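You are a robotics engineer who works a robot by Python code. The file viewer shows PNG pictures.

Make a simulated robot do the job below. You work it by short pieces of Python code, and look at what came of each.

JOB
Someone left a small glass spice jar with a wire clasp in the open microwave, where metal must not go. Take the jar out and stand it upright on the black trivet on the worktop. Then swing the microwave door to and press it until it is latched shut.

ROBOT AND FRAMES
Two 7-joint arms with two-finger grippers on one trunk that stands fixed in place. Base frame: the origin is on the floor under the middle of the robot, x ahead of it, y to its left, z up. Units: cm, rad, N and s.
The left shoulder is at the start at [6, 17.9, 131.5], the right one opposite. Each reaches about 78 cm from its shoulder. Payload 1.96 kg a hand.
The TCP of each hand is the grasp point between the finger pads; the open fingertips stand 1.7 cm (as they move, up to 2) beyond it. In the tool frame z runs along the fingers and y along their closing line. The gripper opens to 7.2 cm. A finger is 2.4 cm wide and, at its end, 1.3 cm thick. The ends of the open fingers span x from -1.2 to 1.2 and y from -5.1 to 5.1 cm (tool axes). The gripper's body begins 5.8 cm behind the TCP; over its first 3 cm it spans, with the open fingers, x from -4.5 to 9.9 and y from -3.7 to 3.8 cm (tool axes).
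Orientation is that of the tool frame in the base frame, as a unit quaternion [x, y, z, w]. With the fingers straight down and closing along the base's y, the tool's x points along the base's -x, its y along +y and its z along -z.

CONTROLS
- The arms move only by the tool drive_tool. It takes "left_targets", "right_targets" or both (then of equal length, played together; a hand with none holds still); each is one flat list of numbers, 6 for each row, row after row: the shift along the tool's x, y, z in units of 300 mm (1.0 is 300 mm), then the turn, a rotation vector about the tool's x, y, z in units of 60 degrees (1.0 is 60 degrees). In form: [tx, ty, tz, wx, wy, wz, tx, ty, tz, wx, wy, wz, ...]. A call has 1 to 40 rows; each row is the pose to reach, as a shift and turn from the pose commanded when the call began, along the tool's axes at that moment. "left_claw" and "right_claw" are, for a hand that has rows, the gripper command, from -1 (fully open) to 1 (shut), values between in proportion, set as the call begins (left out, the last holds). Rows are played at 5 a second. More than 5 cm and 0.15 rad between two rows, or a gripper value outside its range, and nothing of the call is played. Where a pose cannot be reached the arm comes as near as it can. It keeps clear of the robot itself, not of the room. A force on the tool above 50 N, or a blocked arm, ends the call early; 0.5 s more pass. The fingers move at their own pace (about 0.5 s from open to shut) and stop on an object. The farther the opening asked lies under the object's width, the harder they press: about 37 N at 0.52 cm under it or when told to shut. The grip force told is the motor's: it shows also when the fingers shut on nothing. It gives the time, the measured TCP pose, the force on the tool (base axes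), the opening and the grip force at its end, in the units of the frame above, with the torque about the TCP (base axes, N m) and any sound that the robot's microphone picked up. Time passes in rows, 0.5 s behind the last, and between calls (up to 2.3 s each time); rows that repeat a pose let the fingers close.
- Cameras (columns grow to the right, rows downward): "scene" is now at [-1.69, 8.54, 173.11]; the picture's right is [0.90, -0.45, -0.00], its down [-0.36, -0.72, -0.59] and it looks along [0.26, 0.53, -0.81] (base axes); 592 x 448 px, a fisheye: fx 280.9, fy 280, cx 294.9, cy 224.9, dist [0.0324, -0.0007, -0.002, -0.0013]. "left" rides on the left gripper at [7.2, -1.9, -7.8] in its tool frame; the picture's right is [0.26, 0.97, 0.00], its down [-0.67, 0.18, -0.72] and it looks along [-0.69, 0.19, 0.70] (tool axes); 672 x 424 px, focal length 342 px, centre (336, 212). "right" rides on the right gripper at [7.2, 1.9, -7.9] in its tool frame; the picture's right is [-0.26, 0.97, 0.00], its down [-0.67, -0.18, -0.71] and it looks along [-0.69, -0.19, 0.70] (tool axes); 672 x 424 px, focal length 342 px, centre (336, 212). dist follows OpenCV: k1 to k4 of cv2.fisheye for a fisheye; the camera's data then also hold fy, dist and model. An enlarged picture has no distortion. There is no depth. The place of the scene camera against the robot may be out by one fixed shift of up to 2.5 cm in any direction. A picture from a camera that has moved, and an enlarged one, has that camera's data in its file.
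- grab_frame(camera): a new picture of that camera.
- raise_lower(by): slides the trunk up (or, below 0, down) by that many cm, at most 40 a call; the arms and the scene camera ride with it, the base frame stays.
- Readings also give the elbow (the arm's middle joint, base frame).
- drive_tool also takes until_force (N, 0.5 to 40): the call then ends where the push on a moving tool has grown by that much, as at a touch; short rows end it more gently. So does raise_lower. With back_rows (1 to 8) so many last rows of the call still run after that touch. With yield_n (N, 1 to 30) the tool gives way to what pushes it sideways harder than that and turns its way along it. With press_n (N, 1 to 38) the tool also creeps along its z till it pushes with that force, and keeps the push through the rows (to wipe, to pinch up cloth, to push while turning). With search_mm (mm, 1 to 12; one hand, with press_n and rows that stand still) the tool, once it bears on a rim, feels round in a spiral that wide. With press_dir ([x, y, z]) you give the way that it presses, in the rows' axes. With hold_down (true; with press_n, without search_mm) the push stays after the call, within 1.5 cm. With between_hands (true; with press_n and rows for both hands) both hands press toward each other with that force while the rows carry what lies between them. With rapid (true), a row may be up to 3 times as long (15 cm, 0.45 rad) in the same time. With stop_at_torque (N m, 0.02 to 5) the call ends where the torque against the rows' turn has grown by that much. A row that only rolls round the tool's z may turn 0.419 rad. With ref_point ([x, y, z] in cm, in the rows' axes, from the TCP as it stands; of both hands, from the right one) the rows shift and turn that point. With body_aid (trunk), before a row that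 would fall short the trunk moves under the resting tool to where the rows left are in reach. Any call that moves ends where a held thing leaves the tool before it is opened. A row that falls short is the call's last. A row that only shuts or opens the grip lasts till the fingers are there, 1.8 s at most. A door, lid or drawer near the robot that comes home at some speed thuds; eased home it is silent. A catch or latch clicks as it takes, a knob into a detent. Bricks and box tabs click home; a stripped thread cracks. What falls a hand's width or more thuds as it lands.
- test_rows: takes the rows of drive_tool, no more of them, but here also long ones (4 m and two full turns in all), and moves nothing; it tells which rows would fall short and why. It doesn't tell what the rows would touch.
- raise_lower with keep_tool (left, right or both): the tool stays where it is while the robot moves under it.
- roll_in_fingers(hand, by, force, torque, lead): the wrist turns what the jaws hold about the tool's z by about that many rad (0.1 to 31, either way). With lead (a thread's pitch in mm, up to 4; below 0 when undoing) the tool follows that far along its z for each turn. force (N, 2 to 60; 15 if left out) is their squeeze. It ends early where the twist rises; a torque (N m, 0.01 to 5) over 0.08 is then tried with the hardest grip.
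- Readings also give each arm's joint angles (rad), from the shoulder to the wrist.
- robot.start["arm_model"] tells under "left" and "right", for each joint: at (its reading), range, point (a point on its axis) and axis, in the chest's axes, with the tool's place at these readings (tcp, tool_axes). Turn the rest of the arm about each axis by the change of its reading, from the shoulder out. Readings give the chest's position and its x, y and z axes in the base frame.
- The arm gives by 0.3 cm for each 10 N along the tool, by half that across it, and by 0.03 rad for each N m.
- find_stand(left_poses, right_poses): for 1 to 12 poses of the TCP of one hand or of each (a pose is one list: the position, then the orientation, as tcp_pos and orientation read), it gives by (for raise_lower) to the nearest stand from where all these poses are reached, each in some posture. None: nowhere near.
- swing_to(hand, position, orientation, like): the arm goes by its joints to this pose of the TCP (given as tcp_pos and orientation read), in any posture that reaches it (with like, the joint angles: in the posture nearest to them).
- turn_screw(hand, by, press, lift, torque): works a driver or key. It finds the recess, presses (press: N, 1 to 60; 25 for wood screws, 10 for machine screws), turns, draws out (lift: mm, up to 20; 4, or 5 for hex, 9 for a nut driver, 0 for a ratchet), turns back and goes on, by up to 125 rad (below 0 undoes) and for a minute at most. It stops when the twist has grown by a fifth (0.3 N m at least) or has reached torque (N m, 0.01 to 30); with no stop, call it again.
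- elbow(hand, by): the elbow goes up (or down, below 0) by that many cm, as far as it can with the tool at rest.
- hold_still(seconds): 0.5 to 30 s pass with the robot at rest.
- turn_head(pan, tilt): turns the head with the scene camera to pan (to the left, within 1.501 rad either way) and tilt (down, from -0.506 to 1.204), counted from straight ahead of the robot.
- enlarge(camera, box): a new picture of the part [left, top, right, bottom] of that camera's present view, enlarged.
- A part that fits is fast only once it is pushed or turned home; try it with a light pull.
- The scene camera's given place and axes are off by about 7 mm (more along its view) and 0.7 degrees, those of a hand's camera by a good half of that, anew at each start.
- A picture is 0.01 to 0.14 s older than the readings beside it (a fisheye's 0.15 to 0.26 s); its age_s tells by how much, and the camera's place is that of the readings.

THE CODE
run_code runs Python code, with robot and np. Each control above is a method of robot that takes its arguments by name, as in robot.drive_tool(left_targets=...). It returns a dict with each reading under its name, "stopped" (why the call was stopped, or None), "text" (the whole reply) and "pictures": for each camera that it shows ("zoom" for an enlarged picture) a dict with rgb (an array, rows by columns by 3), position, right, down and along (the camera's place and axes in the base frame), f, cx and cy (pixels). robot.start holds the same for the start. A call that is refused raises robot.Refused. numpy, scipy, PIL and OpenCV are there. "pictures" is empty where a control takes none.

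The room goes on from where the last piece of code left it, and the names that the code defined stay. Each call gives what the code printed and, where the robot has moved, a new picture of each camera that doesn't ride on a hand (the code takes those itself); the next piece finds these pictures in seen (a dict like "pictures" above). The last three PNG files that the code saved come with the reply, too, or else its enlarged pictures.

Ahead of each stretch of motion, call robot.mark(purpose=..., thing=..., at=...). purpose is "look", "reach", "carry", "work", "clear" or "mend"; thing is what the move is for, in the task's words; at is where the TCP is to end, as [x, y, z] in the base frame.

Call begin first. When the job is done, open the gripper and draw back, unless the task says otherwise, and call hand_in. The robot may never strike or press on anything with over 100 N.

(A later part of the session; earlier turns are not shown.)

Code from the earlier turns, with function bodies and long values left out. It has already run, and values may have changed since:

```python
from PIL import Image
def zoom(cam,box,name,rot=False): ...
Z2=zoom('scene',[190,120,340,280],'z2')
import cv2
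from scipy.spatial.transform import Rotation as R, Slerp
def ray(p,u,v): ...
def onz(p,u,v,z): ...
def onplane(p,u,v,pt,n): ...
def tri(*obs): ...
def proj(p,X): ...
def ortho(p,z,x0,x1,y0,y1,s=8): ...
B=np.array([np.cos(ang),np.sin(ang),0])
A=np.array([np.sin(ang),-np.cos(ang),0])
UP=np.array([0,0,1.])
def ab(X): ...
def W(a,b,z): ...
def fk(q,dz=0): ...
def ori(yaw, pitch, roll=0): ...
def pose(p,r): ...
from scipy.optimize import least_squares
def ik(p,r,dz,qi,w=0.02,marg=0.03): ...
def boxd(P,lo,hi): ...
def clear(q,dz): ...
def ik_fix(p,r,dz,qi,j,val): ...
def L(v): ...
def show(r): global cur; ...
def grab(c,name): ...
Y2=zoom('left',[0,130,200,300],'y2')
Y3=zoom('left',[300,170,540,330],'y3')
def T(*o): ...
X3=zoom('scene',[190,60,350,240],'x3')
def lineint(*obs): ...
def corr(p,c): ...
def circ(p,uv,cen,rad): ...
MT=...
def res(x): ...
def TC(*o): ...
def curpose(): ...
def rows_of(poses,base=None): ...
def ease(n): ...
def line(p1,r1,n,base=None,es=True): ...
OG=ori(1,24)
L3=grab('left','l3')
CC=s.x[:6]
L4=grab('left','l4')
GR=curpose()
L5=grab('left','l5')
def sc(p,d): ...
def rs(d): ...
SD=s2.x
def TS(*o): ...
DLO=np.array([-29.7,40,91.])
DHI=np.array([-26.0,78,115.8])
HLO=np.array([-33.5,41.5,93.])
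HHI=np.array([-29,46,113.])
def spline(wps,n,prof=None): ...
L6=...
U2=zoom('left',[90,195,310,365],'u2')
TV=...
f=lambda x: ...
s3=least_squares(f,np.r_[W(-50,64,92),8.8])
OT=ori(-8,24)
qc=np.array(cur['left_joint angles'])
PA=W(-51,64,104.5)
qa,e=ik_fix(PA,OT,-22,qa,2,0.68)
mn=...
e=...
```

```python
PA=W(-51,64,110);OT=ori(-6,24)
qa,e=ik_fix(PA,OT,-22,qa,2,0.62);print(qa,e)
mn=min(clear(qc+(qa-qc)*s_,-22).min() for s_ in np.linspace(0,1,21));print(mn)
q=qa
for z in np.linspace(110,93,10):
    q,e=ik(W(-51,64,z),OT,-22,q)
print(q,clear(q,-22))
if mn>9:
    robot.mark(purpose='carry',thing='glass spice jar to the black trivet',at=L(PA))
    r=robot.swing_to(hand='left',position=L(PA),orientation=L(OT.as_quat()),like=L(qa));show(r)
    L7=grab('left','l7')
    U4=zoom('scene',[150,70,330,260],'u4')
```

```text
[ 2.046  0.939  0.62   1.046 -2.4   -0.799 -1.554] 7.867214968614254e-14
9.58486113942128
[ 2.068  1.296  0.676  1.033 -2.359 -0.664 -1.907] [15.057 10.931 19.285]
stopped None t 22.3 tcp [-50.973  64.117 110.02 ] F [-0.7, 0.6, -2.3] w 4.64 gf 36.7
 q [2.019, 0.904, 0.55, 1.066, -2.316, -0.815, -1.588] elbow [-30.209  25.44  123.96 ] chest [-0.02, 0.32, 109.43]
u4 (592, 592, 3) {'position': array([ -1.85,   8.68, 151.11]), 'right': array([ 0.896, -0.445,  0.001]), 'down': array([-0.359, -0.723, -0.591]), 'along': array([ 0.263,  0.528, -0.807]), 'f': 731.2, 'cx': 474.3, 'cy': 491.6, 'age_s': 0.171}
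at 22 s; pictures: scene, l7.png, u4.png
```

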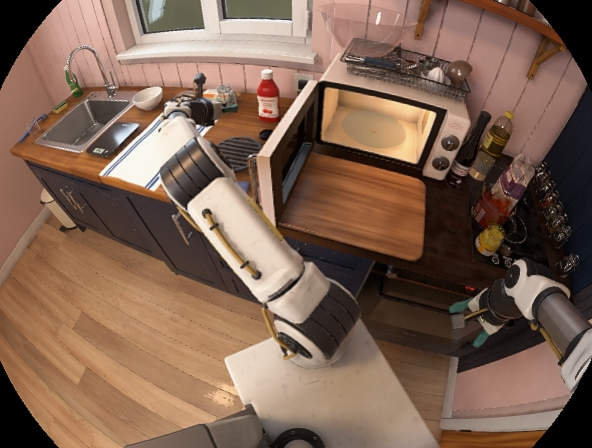

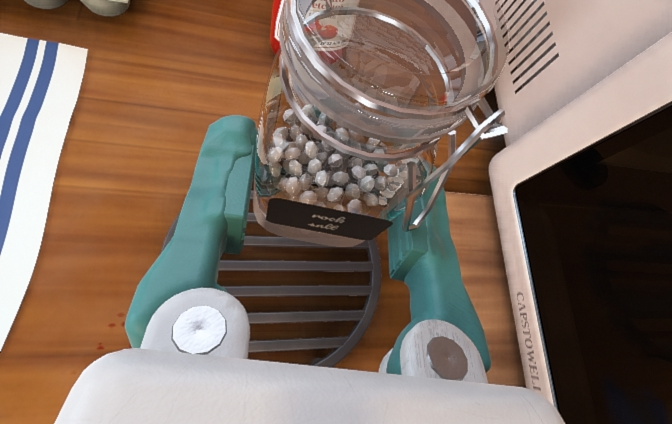

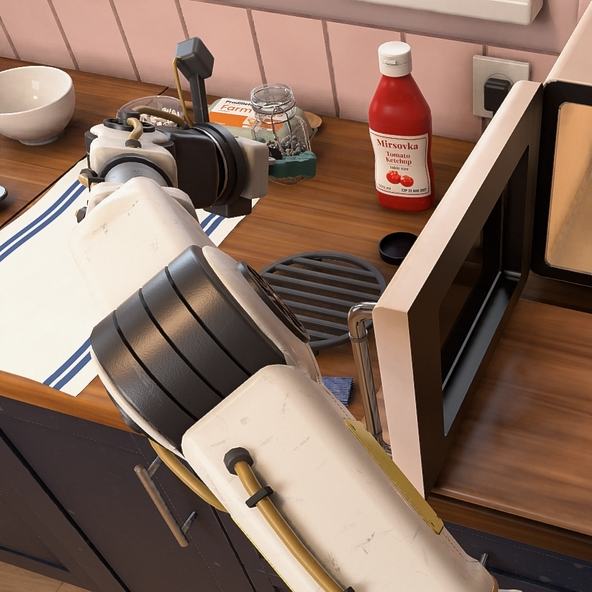

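```python
U5=zoom('left',[230,205,410,375],'u5')
TV2=[(corr(U2,CC),[(120,250),(135,178),(180,108),(240,59),(283,40),(490,86),(530,140),(544,205),(535,270),(500,340),(462,379)]),(corr(L7,CC),[(373,242),(381,280),(376,315),(358,345),(338,365),(164,245),(177,215)])]
f=lambda x:np.concatenate([circ(p,uv,x[:3],x[3]) for p,uv in TV2])
s3=least_squares(f,np.r_[W(-50,64,92),8.8]);print(ab(s3.x[:3]),s3.x[3],np.abs(s3.fun).max())
f=lambda x:np.concatenate([circ(p,uv,x[:3],x[3]) for p,uv in TV2+TV])
s3=least_squares(f,np.r_[W(-50,64,92),8.8]);print(ab(s3.x[:3]),s3.x[3],np.abs(s3.fun).max())
for z in [90.5,91,91.5]:
    print(z,[ab(onz(corr(U2,CC),470,v,z))[:2].round(2) for v in [126,166,209,253,300]])
    print(z,[ab(onz(corr(L7,CC),u,v,z))[:2].round(2) for u,v in [(280,242),(330,266),(330,290),(330,316),(330,342)]])
# jar in the tool frame, and its tilt from the closing
lab=[tri(*[(corr(p,CC),u,v) for p,u,v in MT[k]])[0] for k in ['TL','TR','BL','BR','c1','c2','c3']]
print(proj(corr(L4,CC),lab).round(0))
print('grasp ori vs OG',np.degrees((GR[1]*OG.inv()).as_rotvec()@np.c_[A,B,UP]),'now',np.degrees((curpose()[1]*OT.inv()).as_rotvec()@np.c_[A,B,UP]))
Image.fromarray(np.concatenate([cv2.resize(p['rgb'][0:260,230:530],None,fx=1.6,fy=1.6) for p in [L4,L5,L7]],1)).save('cmp.png')
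```

```text
u5 (424, 672, 3) {'position': array([  6.7 ,  79.94, 119.75]), 'right': array([ 0.675, -0.698,  0.238]), 'down': array([-0.622, -0.713, -0.325]), 'along': array([ 0.396,  0.071, -0.915]), 'f': 851.9, 'cx': 375.9, 'cy': 17.5, 'age_s': 0.024}
[-50.981  64.864  92.036] 8.779429037135694 0.24924058795685333
[-50.941  65.106  90.882] 8.986720191749429 0.45138657285962935
90.5 [array([-45.78,  69.6 ]), array([-45.68,  67.62]), array([-45.58,  65.55]), array([-45.47,  63.5 ]), array([-45.36,  61.38])]
90.5 [array([-50.85,  67.27]), array([-46.36,  65.43]), array([-46.33,  63.36]), array([-46.29,  61.22]), array([-46.26,  59.18])]
91 [array([-45.79,  69.48]), array([-45.69,  67.52]), array([-45.59,  65.48]), array([-45.48,  63.45]), array([-45.37,  61.36])]
91 [array([-50.89,  67.15]), array([-46.48,  65.34]), array([-46.45,  63.3 ]), array([-46.41,  61.2 ]), array([-46.38,  59.19])]
91.5 [array([-45.8 ,  69.36]), array([-45.7 ,  67.43]), array([-45.6 ,  65.41]), array([-45.49,  63.41]), array([-45.39,  61.34])]
91.5 [array([-50.93,  67.02]), array([-46.6 ,  65.24]), array([-46.56,  63.24]), array([-46.53,  61.18]), array([-46.5 ,  59.21])]
[[279. 199.]
 [406. 222.]
 [273. 222.]
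 [378. 240.]
 [512. 126.]
 [438. 210.]
 [421. 228.]]
grasp ori vs OG [ 0.007 -0.262 -0.203] now [-0.014  0.114  0.163]
at 22 s; pictures: u5.png, cmp.png
```

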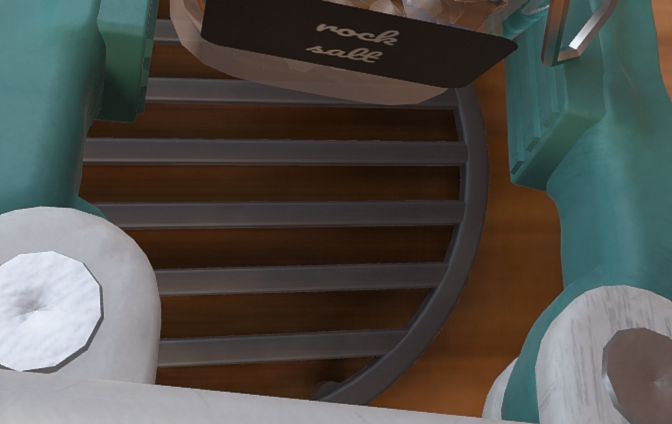

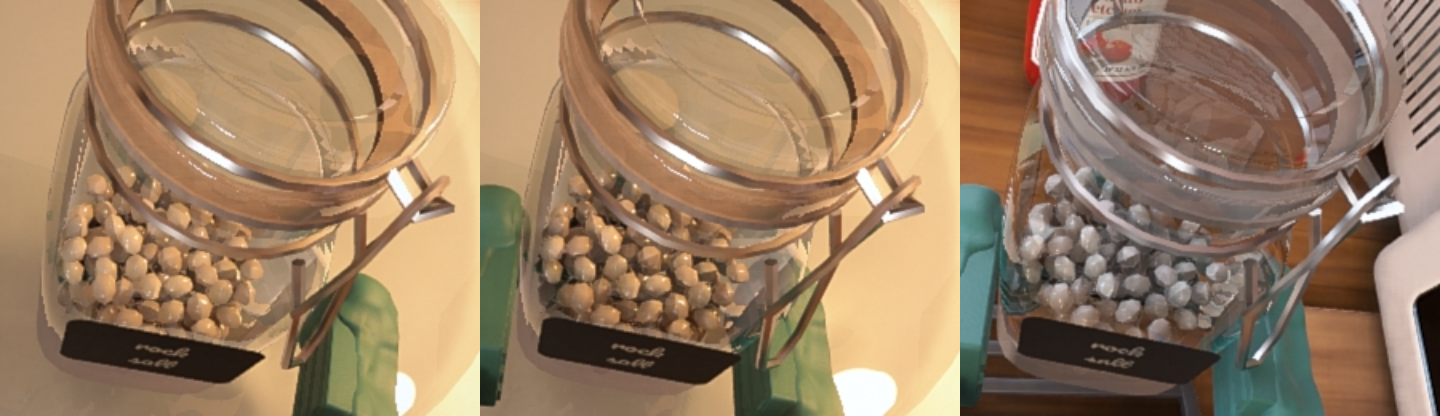

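```python
PD=W(-51.1,63.0,96.3)
robot.mark(purpose='carry',thing='glass spice jar onto the black trivet',at=L(W(-51.1,63.0,93.8)))
r=robot.drive_tool(left_targets=rows_of(line(PD,OT,8)));show(r)
L8=grab('left','l8')
print(clear(np.array(r['left_joint angles']),-22))
if r['stopped'] is None and np.linalg.norm(r['left_wrist_force'])<5:
    r=robot.drive_tool(left_targets=rows_of(line(W(-51.1,63.0,92.4),OT,14,es=False)),until_force=3);show(r);print(r['text'][:300])
    L9=grab('left','l9')
    U6=zoom('scene',[190,110,280,200],'u6')
```

```text
stopped None t 24.1 tcp [-50.946  62.986  96.28 ] F [-0.7, -0.1, -1.5] w 4.64 gf 37.1
 q [2.063, 1.134, 0.562, 1.15, -2.183, -0.71, -1.955] elbow [-33.071  25.348 118.15 ] chest [-0.01, 0.21, 109.45]
[15.454 11.034 18.957]
stopped stopped in row 10 (left hand): the force on the tool changed by as much as was asked; the commanded pose now lies on the row's line, as far along as the tool got t 26.6 tcp [-51.139  62.812  94.17 ] F [-0.8, 0.4, 0.5] w 4.64 gf 36.9
 q [2.053, 1.194, 0.553, 1.115, -2.173, -0.71, -1.993] elbow [-33.213  25.649 116.83 ] chest [-0.02, 0.17, 109.45]
time_s: 26.6
left_tcp_pos: [10.22, 80.35, 94.17]
left_orientation: [0.793, 0.27, 0.516, -0.177]
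left_wrist_force: [-0.8, 0.4, 0.5]
left_moment: [0.04, 0.0, 0.03]
left_gripper_width: 4.64
left_finger_force: 36.9
left_joint angles: [2.053, 1.194, 0.553, 1.115, -2.173, -0.71, -1.993]
left_elbow: [-4.33
u6 (592, 592, 3) {'position': array([ -1.88,   8.64, 151.11]), 'right': array([ 0.895, -0.445,  0.001]), 'down': array([-0.358, -0.723, -0.591]), 'along': array([ 0.264,  0.529, -0.807]), 'f': 1626.3, 'cx': 674.2, 'cy': 736.9, 'age_s': 0.198}
at 27 s; pictures: scene, l8.png, l9.png, u6.png
```

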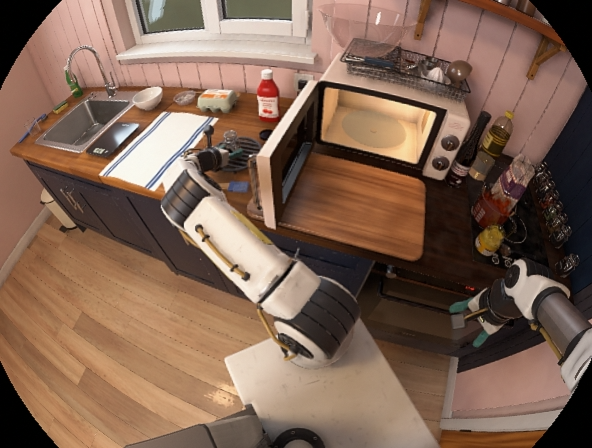

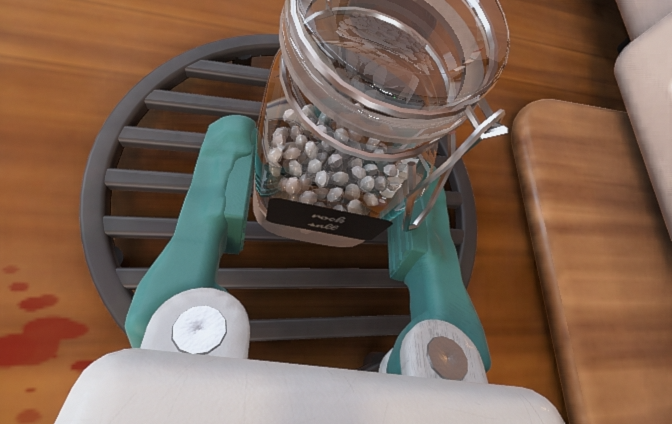

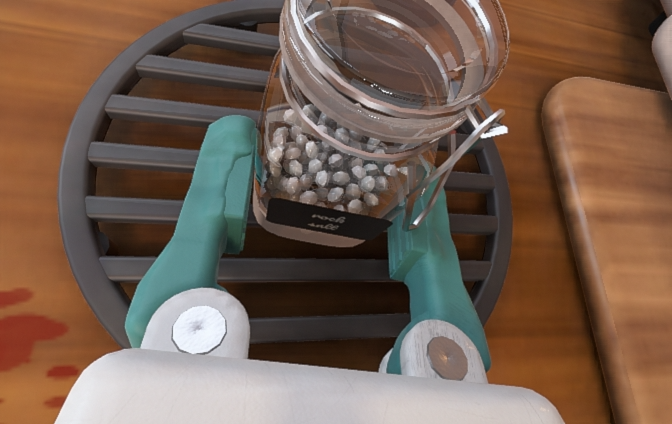

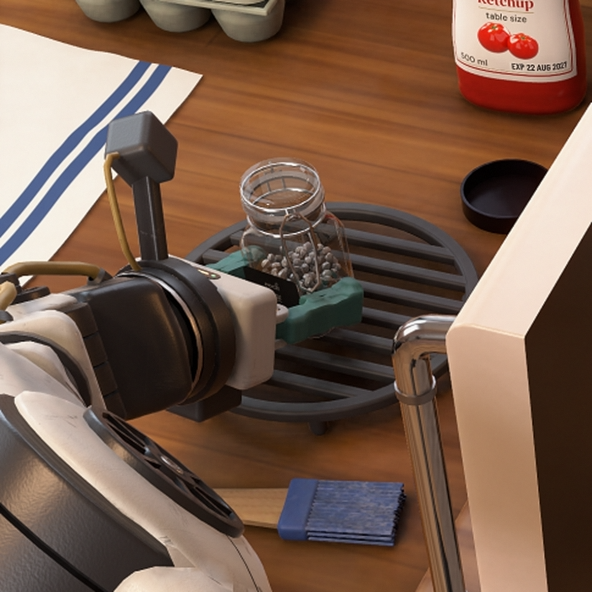

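```python
TV3=[(corr(L9,CC),[(58,200),(66,130),(100,72),(150,26),(195,3),(65,262),(90,320),(505,160),(513,220),(507,285),(490,333)]),(corr(L8,CC),[(80,210),(88,155),(120,100),(170,58),(240,35),(88,275),(110,320),(477,240),(468,170)])]
f=lambda x:np.concatenate([circ(p,uv,x[:3],x[3]) for p,uv in TV2+TV3])
s3=least_squares(f,np.r_[W(-50,64,92),8.8]);print(ab(s3.x[:3]),s3.x[3],np.abs(s3.fun).max())
print(TC((L9,90,206),(L8,106,225),(U2,144,222)),TC((L9,104,268),(L8,118,277),(U2,144,270)))
if s3.x[2]>90.9:
    p0,r0=curpose()
    PB=W(-51.4,56.8,97.2)
    robot.mark(purpose='clear',thing='glass spice jar on the black trivet',at=L(PB))
    r=robot.drive_tool(left_targets=rows_of([(p0,r0)]*4+line(PB,r0,5)),left_claw=-1);show(r)
    L10=grab('left','l10')
    U7=zoom('scene',[190,110,280,200],'u7')
```

```text
[-50.99   64.903  91.915] 8.80323563227928 0.2233508121735568
(array([-62.362,  65.598,  82.042]), [0.36, 0.27, 0.45]) (array([-65.836,  64.136,  68.36 ]), [0.42, 0.41, 0.31])
stopped None t 29.2 tcp [-51.608  56.824  97.27 ] F [-1.0, 0.4, -1.3] w 7.2 gf 0.1
 q [2.101, 0.983, 0.382, 1.326, -1.984, -0.857, -2.091] elbow [-32.018  23.627 121.64 ] chest [-0.02, 0.17, 109.48]
u7 (592, 592, 3) {'position': array([ -1.88,   8.64, 151.14]), 'right': array([ 0.895, -0.445,  0.001]), 'down': array([-0.358, -0.723, -0.591]), 'along': array([ 0.264,  0.529, -0.807]), 'f': 1626.3, 'cx': 674.2, 'cy': 736.9, 'age_s': 0.192}
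at 29 s; pictures: scene, l10.png, u7.png
```

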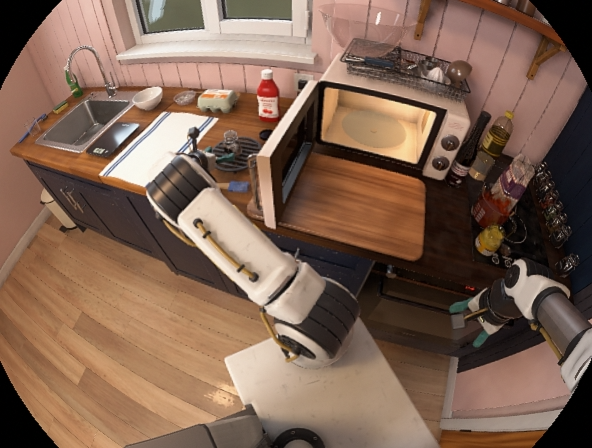

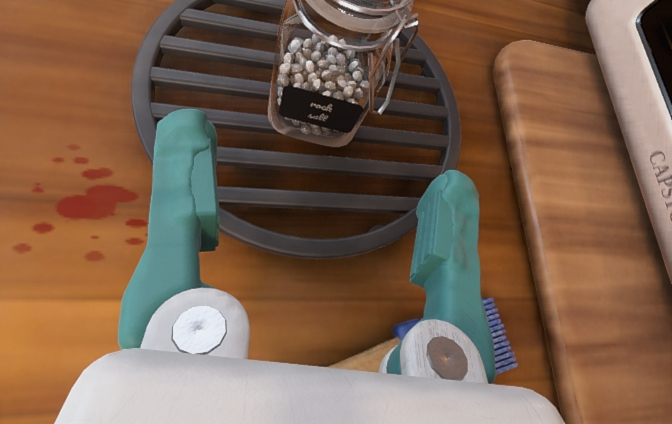

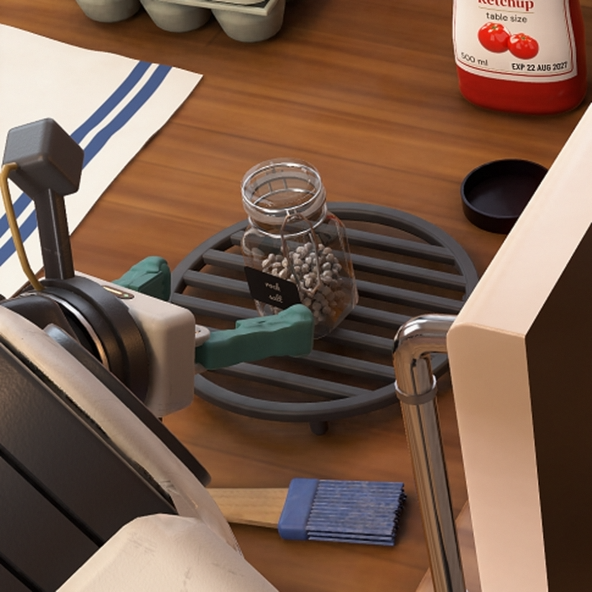

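```python
S4=seen['scene']
for uv in [(470,170),(503,385),(520,100),(589,424),(500,80),(522,80),(672,104)]:
    print('L6',uv,ab(onz(corr(L6,CC),*uv,115.3)))
for uv in [(185,62),(165,70),(65,70),(0,185),(0,338)]:
    print('Y2',uv,ab(onz(corr(Y2,CC),*uv,115.3)))
for uv in [(373,306),(409,312),(520,82),(543,83)]:
    print('U4',uv,ab(onz(sc(U4,SD),*uv,115.3)))
print('window corner',TC((L7,514,186),(L10,634,10)),'C',TC((L7,521,296),(L10,658,157)))
print('panel top corner',ab(onz(corr(Y3,CC),615,225,115.3)),ab(onz(corr(Y3,CC),600,155,115.3)))
print('panel bottom',ab(onz(corr(L3,CC),585,315,92.1)))
print('jar lid by scene',T((sc(U7,SD),283,183),(corr(L9,CC),395,45)))
U8=zoom('scene',[240,60,480,270],'u8')
```

```text
L6 (470, 170) [-32.622  69.342 115.3  ]
L6 (503, 385) [-32.788  56.655 115.3  ]
L6 (520, 100) [-27.224  75.667 115.3  ]
L6 (589, 424) [-27.706  54.422 115.3  ]
L6 (500, 80) [-28.661  77.234 115.3  ]
L6 (522, 80) [-26.58   77.615 115.3  ]
L6 (672, 104) [-10.5    77.951 115.3  ]
Y2 (185, 62) [-26.793  77.392 115.3  ]
Y2 (165, 70) [-27.184  76.939 115.3  ]
Y2 (65, 70) [-29.676  76.235 115.3  ]
Y2 (0, 185) [-29.324  72.004 115.3  ]
Y2 (0, 338) [-27.152  67.64  115.3  ]
U4 (373, 306) [-28.717  40.243 115.3  ]
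U4 (409, 312) [-26.066  40.56  115.3  ]
U4 (520, 82) [-29.209  75.31  115.3  ]
U4 (543, 83) [-27.049  75.924 115.3  ]
window corner (array([-30.339,  73.032,  95.459]), [0.24, 0.24]) C (array([-29.742,  63.175,  93.651]), [0.06, 0.06])
panel top corner [ 15.739  75.879 115.3  ] [ 15.924  79.057 115.3  ]
panel bottom [ 9.371 76.047 92.1  ]
jar lid by scene (array([-51.008,  64.12 ,  98.987]), [0.04, 0.04])
u8 (592, 592, 3) {'position': array([ -1.88,   8.64, 151.14]), 'right': array([ 0.895, -0.445,  0.001]), 'down': array([-0.358, -0.723, -0.591]), 'along': array([ 0.264,  0.529, -0.807]), 'f': 540.5, 'cx': 119.6, 'cy': 456.1, 'age_s': 0.192}
at 29 s; pictures: u8.png
```

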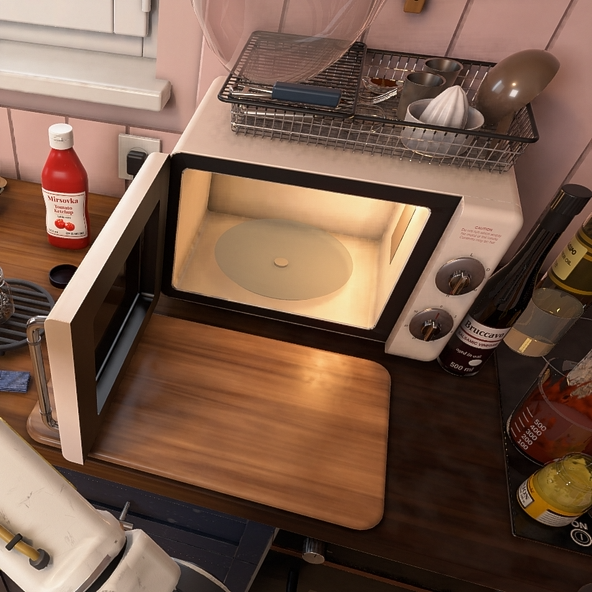

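```python
H=np.array([-27.0,77.9,0])
def dn(phi):
    f=np.radians(phi);return np.array([np.cos(f),-np.sin(f),0]),np.array([-np.sin(f),-np.cos(f),0])
def push(phi,r_,yaw,off=0,z=105,pitch=12,roll=0):
    d,n=dn(phi);c=H+r_*d+(2.8+off)*n;o=ori(yaw,pitch,roll)
    return W(c[0],c[1],z)-o.apply([0,0,2.0]),o
def clear2(q,phi,dz=-22):
    pts,Rm=fk(q,dz);P=np.array([ab(p) for p in pts])-H;d,n=dn(phi);P=np.c_[P@d,P@n,P[:,2]]
    out=[]
    for i,j,e in [(1,3,1),(3,5,1),(5,7,.8)]:
        S=P[i]+np.linspace(0,e,30)[:,None]*(P[j]-P[i])
        out+=[boxd(S,np.array([0,0,91]),np.array([37.5,3,115.8])).min(),boxd(S,np.array([32.5,3,93]),np.array([36,7,113])).min()]
    return np.array(out)
def sweep(u): return push(90-86*u,24.5+3*u,-56+48*u**1.3)
pre=push(90,24.5,-56,off=2.5)
app=line(*pre,11)
q=np.array(cur['left_joint angles'])
for p,r_ in app:
    q,e=ik(p,r_,-22,q)
    print(ab(p).round(1),q.round(2),clear2(q,90).round(1))
for u in np.linspace(0,1,21):
    p,r_=sweep(u);q,e=ik(p,r_,-22,q)
    print(round(90-86*u),ab(p).round(1),q.round(2),round(e,2),clear2(q,90-86*u).round(1))
print(robot.test_rows(left_targets=rows_of(app+[sweep(u) for u in np.linspace(0,1,21)]))['text'])
```

```text
[-51.3  56.7  97.4] [ 2.1   0.99  0.38  1.31 -2.   -0.88 -2.09] [18.1 20.4 14.9 13.6 21.7 18.6]
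[-50.2  56.5  97.9] [ 2.11  0.98  0.38  1.33 -2.01 -0.92 -2.09] [18.4 20.7 15.  13.7 20.8 18. ]
[-48.6  56.   98.7] [ 2.12  0.96  0.39  1.35 -2.04 -1.   -2.1 ] [18.8 21.2 15.1 13.8 19.5 16.8]
[-46.4  55.5  99.7] [ 2.13  0.94  0.4   1.37 -2.08 -1.09 -2.12] [19.2 21.6 15.1 13.8 17.7 15.3]
[-44.   54.9 100.8] [ 2.14  0.92  0.42  1.4  -2.12 -1.19 -2.13] [19.5 22.  15.  13.7 15.7 13.3]
[-41.5  54.2 101.9] [ 2.14  0.9   0.44  1.42 -2.16 -1.29 -2.15] [19.7 22.2 14.7 13.3 13.6 11.2]
[-39.1  53.6 103. ] [ 2.14  0.88  0.46  1.44 -2.2  -1.38 -2.17] [19.9 22.4 14.2 12.8 11.5  9.3]
[-37.   53.1 104. ] [ 2.14  0.86  0.47  1.46 -2.23 -1.45 -2.19] [19.9 22.5 13.7 12.1  9.7  7.7]
[-35.3  52.7 104.8] [ 2.13  0.85  0.49  1.47 -2.26 -1.5  -2.2 ] [20.  22.6 13.2 11.6  8.2  6.6]
[-34.3  52.4 105.3] [ 2.13  0.84  0.5   1.48 -2.27 -1.54 -2.21] [20.  22.6 12.8 11.1  7.3  5.9]
[-33.9  52.3 105.4] [ 2.13  0.84  0.51  1.49 -2.28 -1.55 -2.22] [20.  22.6 12.7 11.   7.   5.7]
90 [-31.4  52.3 105.4] [ 2.13  0.78  0.53  1.61 -2.25 -1.5  -2.26] 0.0 [20.6 23.5 11.5  9.5  4.5  4.3]
86 [-29.5  52.  105.4] [ 2.15  0.72  0.54  1.71 -2.22 -1.45 -2.29] 0.0 [21.3 23.9 12.8 10.5  4.6  4.6]
81 [-27.6  51.8 105.4] [ 2.17  0.67  0.56  1.82 -2.17 -1.4  -2.33] 0.0 [21.8 24.2 14.1 11.4  4.8  4.9]
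77 [-25.7  51.7 105.4] [ 2.18  0.61  0.58  1.92 -2.12 -1.35 -2.37] 0.0 [22.3 24.5 15.4 12.4  4.9  5. ]
73 [-23.8  51.8 105.4] [ 2.18  0.56  0.61  2.01 -2.06 -1.3  -2.41] 0.0 [22.9 24.5 16.6 13.3  5.   5.2]
68 [-21.8  52.1 105.4] [ 2.19  0.51  0.63  2.09 -1.98 -1.24 -2.45] 0.0 [23.7 24.7 17.8 14.2  5.1  5.3]
64 [-19.9  52.5 105.4] [ 2.18  0.47  0.67  2.17 -1.9  -1.19 -2.49] 0.0 [24.8 25.  18.9 15.   5.2  5.4]
60 [-18.   53.  105.4] [ 2.18  0.43  0.7   2.24 -1.8  -1.14 -2.53] 0.0 [26.1 25.7 19.3 15.4  5.2  5.5]
56 [-16.1  53.6 105.4] [ 2.16  0.4   0.74  2.3  -1.69 -1.09 -2.58] 0.0 [27.6 26.6 19.5 15.6  5.3  5.6]
51 [-14.3  54.5 105.4] [ 2.13  0.37  0.78  2.35 -1.57 -1.04 -2.63] 0.0 [29.5 27.8 19.7 15.8  5.3  5.6]
47 [-12.5  55.4 105.4] [ 2.1   0.35  0.82  2.39 -1.43 -0.98 -2.68] 0.0 [31.5 29.3 19.8 16.1  5.3  5.6]
43 [-10.8  56.5 105.4] [ 2.05  0.34  0.86  2.41 -1.29 -0.93 -2.75] 0.0 [33.7 31.1 19.9 16.2  5.4  5.7]
38 [ -9.1  57.7 105.4] [ 1.99  0.34  0.89  2.42 -1.13 -0.88 -2.83] 0.0 [35.9 33.  20.  16.4  5.4  5.7]
34 [ -7.6  59.  105.4] [ 1.92  0.35  0.91  2.42 -0.96 -0.83 -2.92] 0.0 [38.2 35.1 20.1 16.6  5.4  5.7]
30 [ -6.2  60.5 105.4] [ 1.73  0.34  0.81  2.4  -0.79 -0.83 -2.97] 0.0 [40.1 36.9 20.1 16.7  5.4  5.7]
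26 [ -4.8  62.1 105.4] [ 1.4   0.3   0.54  2.37 -0.63 -0.84 -2.97] 0.0 [41.4 38.4 20.1 16.8  5.4  5.7]
21 [ -3.6  63.7 105.4] [ 1.07  0.3   0.28  2.32 -0.49 -0.84 -2.97] 0.0 [42.4 39.7 20.1 17.   5.4  5.7]
17 [ -2.5  65.5 105.4] [ 0.79  0.33  0.06  2.26 -0.36 -0.82 -2.97] 0.0 [43.1 40.7 20.1 17.1  5.4  5.7]
13 [ -1.5  67.3 105.4] [ 0.57  0.37 -0.11  2.19 -0.23 -0.8  -2.97] 0.0 [43.7 41.5 20.1 17.2  5.4  5.6]
8 [ -0.7  69.3 105.4] [ 0.41  0.43 -0.24  2.11 -0.12 -0.76 -2.97] 0.0 [44.4 42.1 20.1 17.3  5.4  5.6]
4 [ -0.   71.3 105.4] [ 0.28  0.49 -0.35  2.02 -0.   -0.71 -2.97] 0.0 [45.  42.8 20.1 17.3  5.4  5.6]
every row is in reach
at 29 s; pictures: scene
```

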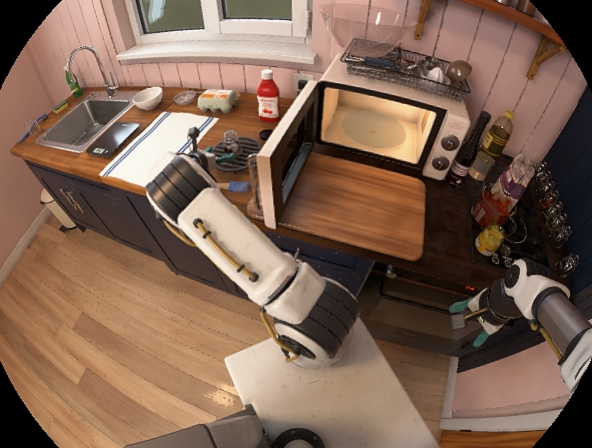

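```python
def sweep(u): return push(90-86*u,22.5+4*u,-58+52*u**1.25,roll=-35*u)
pre=push(90,22.5,-58,off=2.5)
app=line(*pre,11)
q=np.array(cur['left_joint angles'])
for p,r_ in app: q,e=ik(p,r_,-22,q)
print(clear2(q,90).round(1))
for u in np.linspace(0,1,21):
    p,r_=sweep(u);q,e=ik(p,r_,-22,q)
    if round(u*20)%4==0: print(round(90-86*u),ab(p).round(1),q.round(2),round(e,2),clear2(q,90-86*u).round(1))
t=robot.test_rows(left_targets=rows_of(app+[sweep(u) for u in np.linspace(0,1,21)]))['text'];print(t)
if t.startswith('every'):
    robot.mark(purpose='reach',thing='microwave door',at=L(pre[0]))
    r=robot.drive_tool(left_targets=rows_of(app),left_claw=1);show(r)
    L11=grab('left','l11')
    U9=zoom('scene',[170,80,330,240],'u9')
```

```text
[18.1 20.8 11.6  9.9  7.1  7.6]
90 [-31.5  54.4 105.4] [ 2.07  0.83  0.52  1.5  -2.27 -1.51 -2.21] 0.0 [19.  21.8 10.5  8.5  4.6  6.3]
73 [-24.3  53.6 105.4] [ 2.12  0.61  0.58  1.92 -2.07 -1.3  -2.25] 0.0 [22.2 23.7 16.5 13.2  5.   7. ]
56 [-17.   55.  105.4] [ 2.1   0.43  0.7   2.24 -1.71 -1.08 -2.3 ] 0.0 [27.4 26.3 19.5 15.9  5.3  7.1]
38 [-10.2  58.6 105.4] [ 1.97  0.36  0.85  2.38 -1.15 -0.87 -2.44] 0.0 [35.8 32.9 20.  16.7  5.4  7. ]
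21 [ -4.7  64.1 105.4] [ 1.63  0.44  0.86  2.31 -0.43 -0.75 -2.74] 0.0 [44.  40.9 20.1 17.2  5.4  6.7]
4 [ -1.   71.3 105.4] [ 1.17  0.56  0.65  2.02  0.18 -0.75 -2.97] 0.0 [43.8 44.2 20.1 17.5  5.4  6.4]
every row is in reach
stopped None t 31.8 tcp [-33.632  54.384 105.26 ] F [-0.9, -0.3, 0.1] w 0.02 gf 32.1
 q [1.916, 0.824, 0.272, 1.417, -2.143, -1.644, -2.253] elbow [-28.502  26.507 125.37 ] chest [0.01, 0.17, 109.41]
u9 (592, 592, 3) {'position': array([ -1.84,   8.64, 151.07]), 'right': array([ 0.895, -0.445,  0.001]), 'down': array([-0.359, -0.723, -0.591]), 'along': array([ 0.263,  0.529, -0.807]), 'f': 895.1, 'cx': 467.0, 'cy': 540.6, 'age_s': 0.193}
at 32 s; pictures: scene, l11.png, u9.png
```

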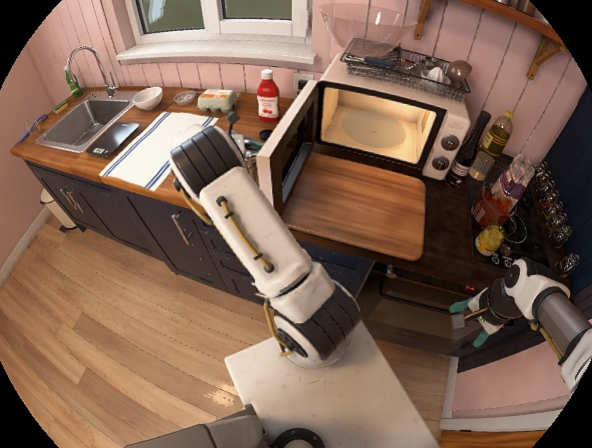

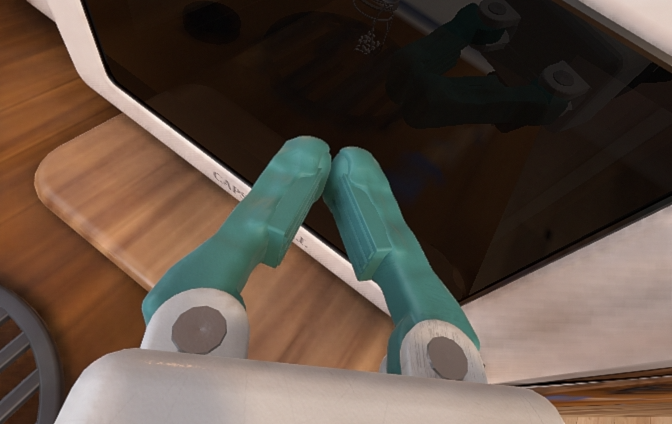

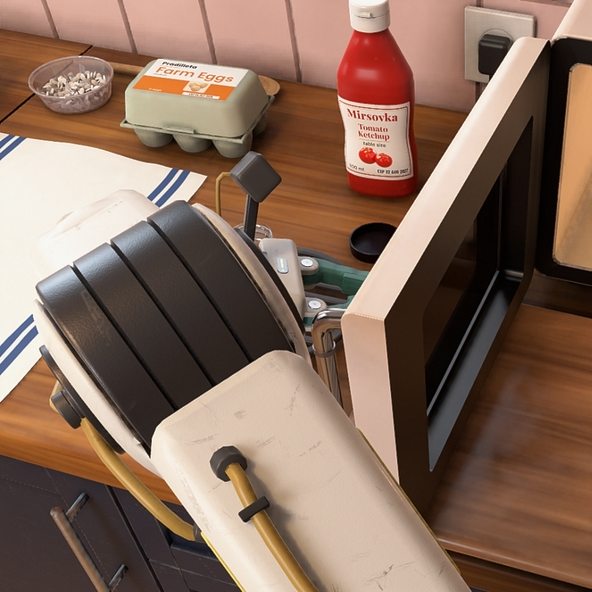

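```python
print(ab(onz(sc(U9,SD),384,319,115.3)))
def sweep(u): return push(90-85*u,22.5+4*u,-58+52*u**1.25,roll=-38*u)
p0,r0=curpose();pc,rc=sweep(0);k=0.055
poses=[]
for s_ in ease(30):
    if s_<k: poses.append((p0+(pc-p0)*s_/k,rc))
    else: poses.append(sweep((s_-k)/(1-k)))
q=np.array(cur['left_joint angles']);mn=np.full(6,99.)
for s_,(p,r_) in zip(ease(30),poses):
    q,e=ik(p,r_,-22,q);mn=np.minimum(mn,clear2(q,90-85*max(0,(s_-k)/(1-k))))
print(mn,q)
rw=rows_of(poses);t=robot.test_rows(left_targets=rw)['text'];print(t)
if t.startswith('every') and mn[3]>6.3:
    robot.mark(purpose='work',thing='microwave door, swing it to',at=L(poses[-1][0]))
    r=robot.drive_tool(left_targets=rw);show(r)
    L12=grab('left','l12')
    U10=zoom('scene',[290,60,480,220],'u10')
```

```text
[-26.244  40.588 115.3  ]
[16.686 19.587  9.393  7.928  4.622  6.263] [ 1.13   0.535  0.597  2.045  0.164 -0.75  -2.874]
every row is in reach
stopped None t 39.0 tcp [ -1.2    70.794 105.15 ] F [0.4, 1.3, -0.1] w 0.02 gf 31.7
 q [1.018, 0.49, 0.459, 2.059, 0.129, -0.749, -2.773] elbow [-11.244  32.028 131.7  ] chest [0.11, 0.17, 109.4]
u10 (592, 592, 3) {'position': array([ -1.67,   8.53, 151.1 ]), 'right': array([ 0.895, -0.445, -0.001]), 'down': array([-0.359, -0.722, -0.591]), 'along': array([ 0.263,  0.529, -0.807]), 'f': 663.0, 'cx': 12.7, 'cy': 560.5, 'age_s': 0.172}
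at 39 s; pictures: scene, l12.png, u10.png
```

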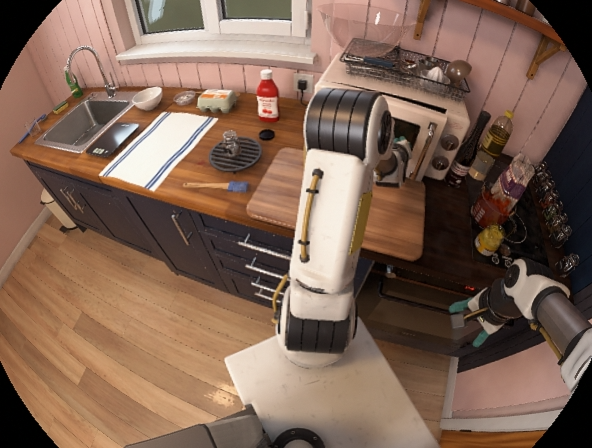

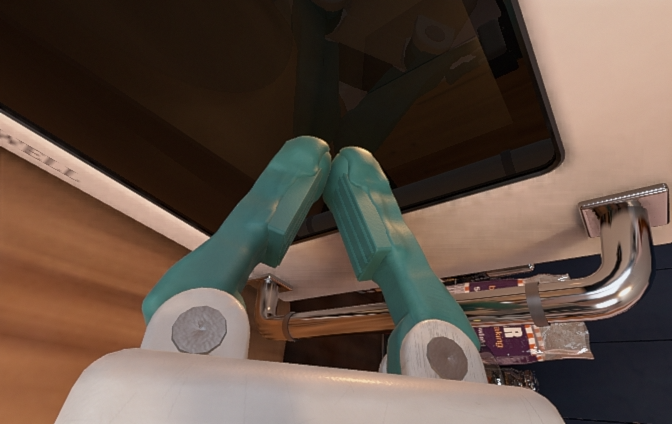

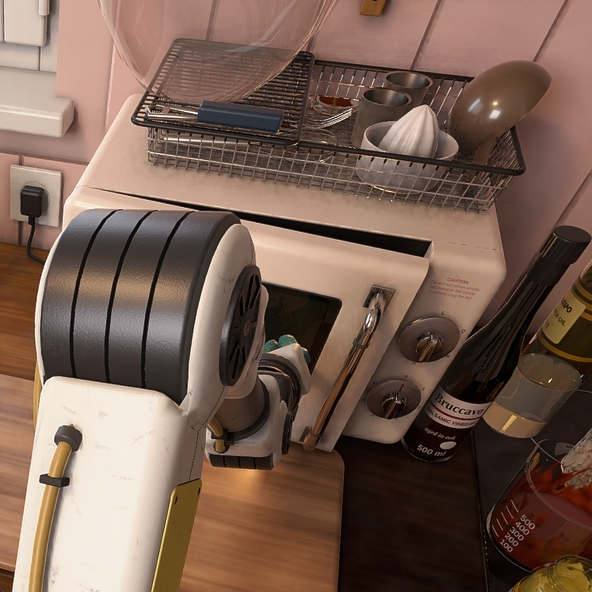

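```python
p0,r0=curpose();PE=p0+3.8*B+0.3*A
robot.mark(purpose='work',thing='microwave door, press it until latched',at=L(p0+3*B))
r=robot.drive_tool(left_targets=rows_of(line(PE,r0,12,es=False)),until_force=24);show(r);print(r['text'])
U11=zoom('scene',[380,80,480,190],'u11')
```

```text
stopped None t 41.7 tcp [ -0.961  73.743 105.36 ] F [-16.8, -13.4, -1.0] w 0.02 gf 32.0
 q [0.874, 0.557, 0.307, 1.911, 0.117, -0.677, -2.721] elbow [ -9.718  33.82  130.67 ] chest [-0.15, -0.26, 109.48]
 >> heard: click
time_s: 41.7
left_tcp_pos: [52.74, 51.55, 105.36]
left_orientation: [0.615, 0.474, 0.63, 0.003]
left_wrist_force: [-16.8, -13.4, -1.0]
left_moment: [0.06, -0.04, -0.06]
left_gripper_width: 0.02
left_finger_force: 32.0
left_joint angles: [0.874, 0.557, 0.307, 1.911, 0.117, -0.677, -2.721]
left_elbow: [17.79, 30.36, 130.67]
right_tcp_pos: [33.63, 3.22, 100.59]
right_orientation: [0.0, 1.0, 0.0, 0.001]
right_wrist_force: [-0.2, 1.4, -0.4]
right_moment: [0.02, 0.01, 0.01]
right_gripper_width: 7.2
right_finger_force: 0.1
right_joint angles: [-0.454, 0.171, 0.211, 2.049, -0.045, 0.927, 0.689]
right_elbow: [12.82, -14.11, 135.36]
left joints allow a turn about the tool's z of: [1.571, -6.283]
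trunk travel left (down, up): [-64.0, 35.0]
chest position: [-0.15, -0.26, 109.48]
chest axes: [[1.0, 0.0001, 0.0017], [-0.0001, 1.0, 0.0011], [-0.0017, -0.0011, 1.0]]
head pan, tilt: [1.11, 0.937]
heard: click
u11 (592, 592, 3) {'position': array([ -2.12,   8.16, 151.13]), 'right': array([ 0.896, -0.445,  0.001]), 'down': array([-0.357, -0.721, -0.594]), 'along': array([ 0.265,  0.531, -0.805]), 'f': 1107.9, 'cx': -345.6, 'cy': 734.6, 'age_s': 0.199}
at 42 s; pictures: scene, u11.png
```

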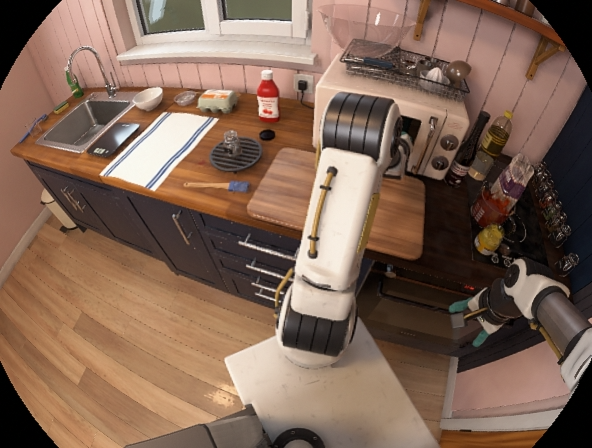

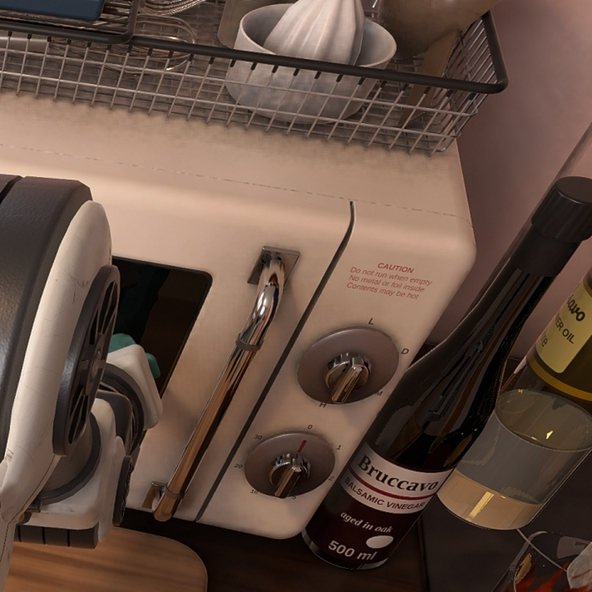

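```python
p0,r0=curpose();PF=W(-3,61.5,108)
poses=[(p0+(PF-p0)*s_,r0) for s_ in [.14,.34,.56,.76,.92,1]]
rw=rows_of(poses);t=robot.test_rows(left_targets=rw)['text'];print(t)
if t.startswith('every'):
    robot.mark(purpose='clear',thing='microwave door',at=L(PF))
    r=robot.drive_tool(left_targets=rw,left_claw=-1);show(r)
    L13=grab('left','l13')
    U12=zoom('scene',[380,80,480,190],'u12')
    U13=zoom('scene',[170,80,330,240],'u13')
```

```text
every row is in reach
stopped None t 43.3 tcp [ -2.802  62.267 107.91 ] F [-0.2, 0.4, -0.4] w 7.21 gf 0.1
 q [0.918, 0.14, 0.311, 2.409, 0.077, -0.761, -2.567] elbow [ -8.632  23.562 135.62 ] chest [0.06, 0.13, 109.49]
u12 (592, 592, 3) {'position': array([ -1.73,   8.46, 151.13]), 'right': array([ 0.895, -0.445, -0.   ]), 'down': array([-0.359, -0.722, -0.591]), 'along': array([ 0.263,  0.53 , -0.806]), 'f': 1107.9, 'cx': -345.6, 'cy': 734.6, 'age_s': 0.189}
u13 (592, 592, 3) {'position': array([ -1.73,   8.46, 151.13]), 'right': array([ 0.895, -0.445, -0.   ]), 'down': array([-0.359, -0.722, -0.591]), 'along': array([ 0.263,  0.53 , -0.806]), 'f': 895.1, 'cx': 467.0, 'cy': 540.6, 'age_s': 0.189}
at 43 s; pictures: scene, l13.png, u12.png, u13.png
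```

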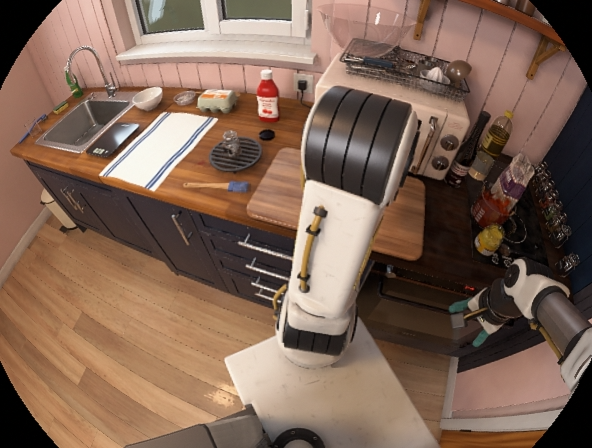

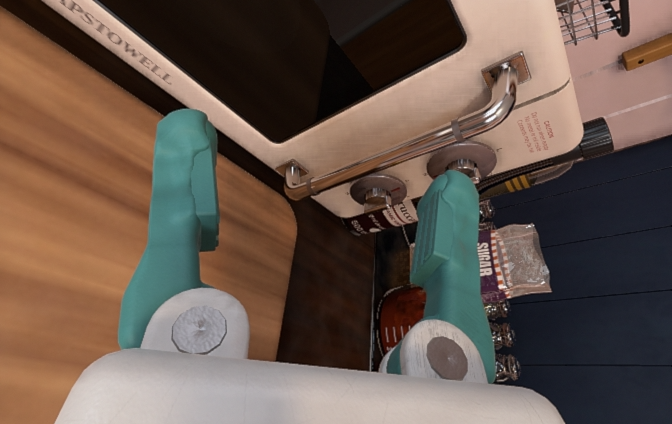

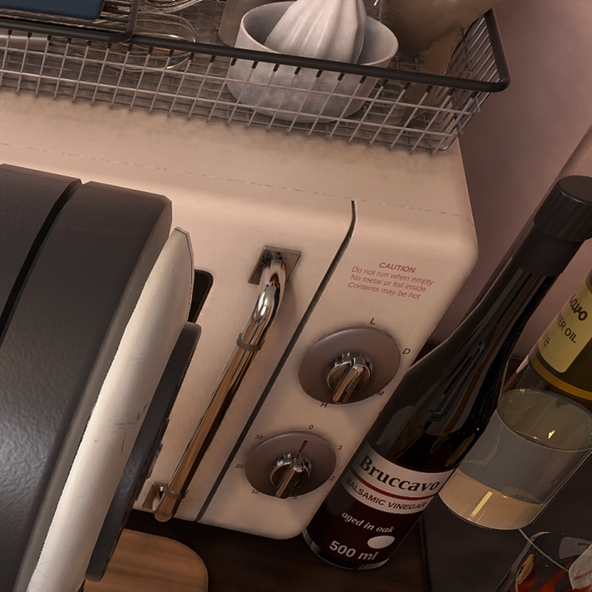

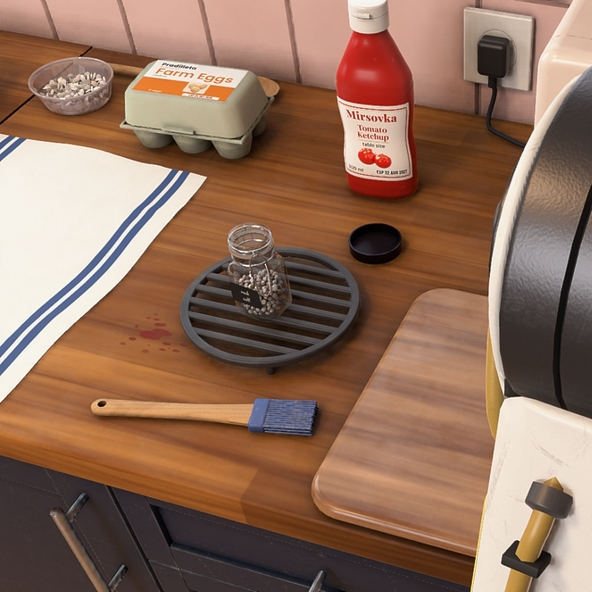

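Request:
hand_in()

```text
Handed in.
```

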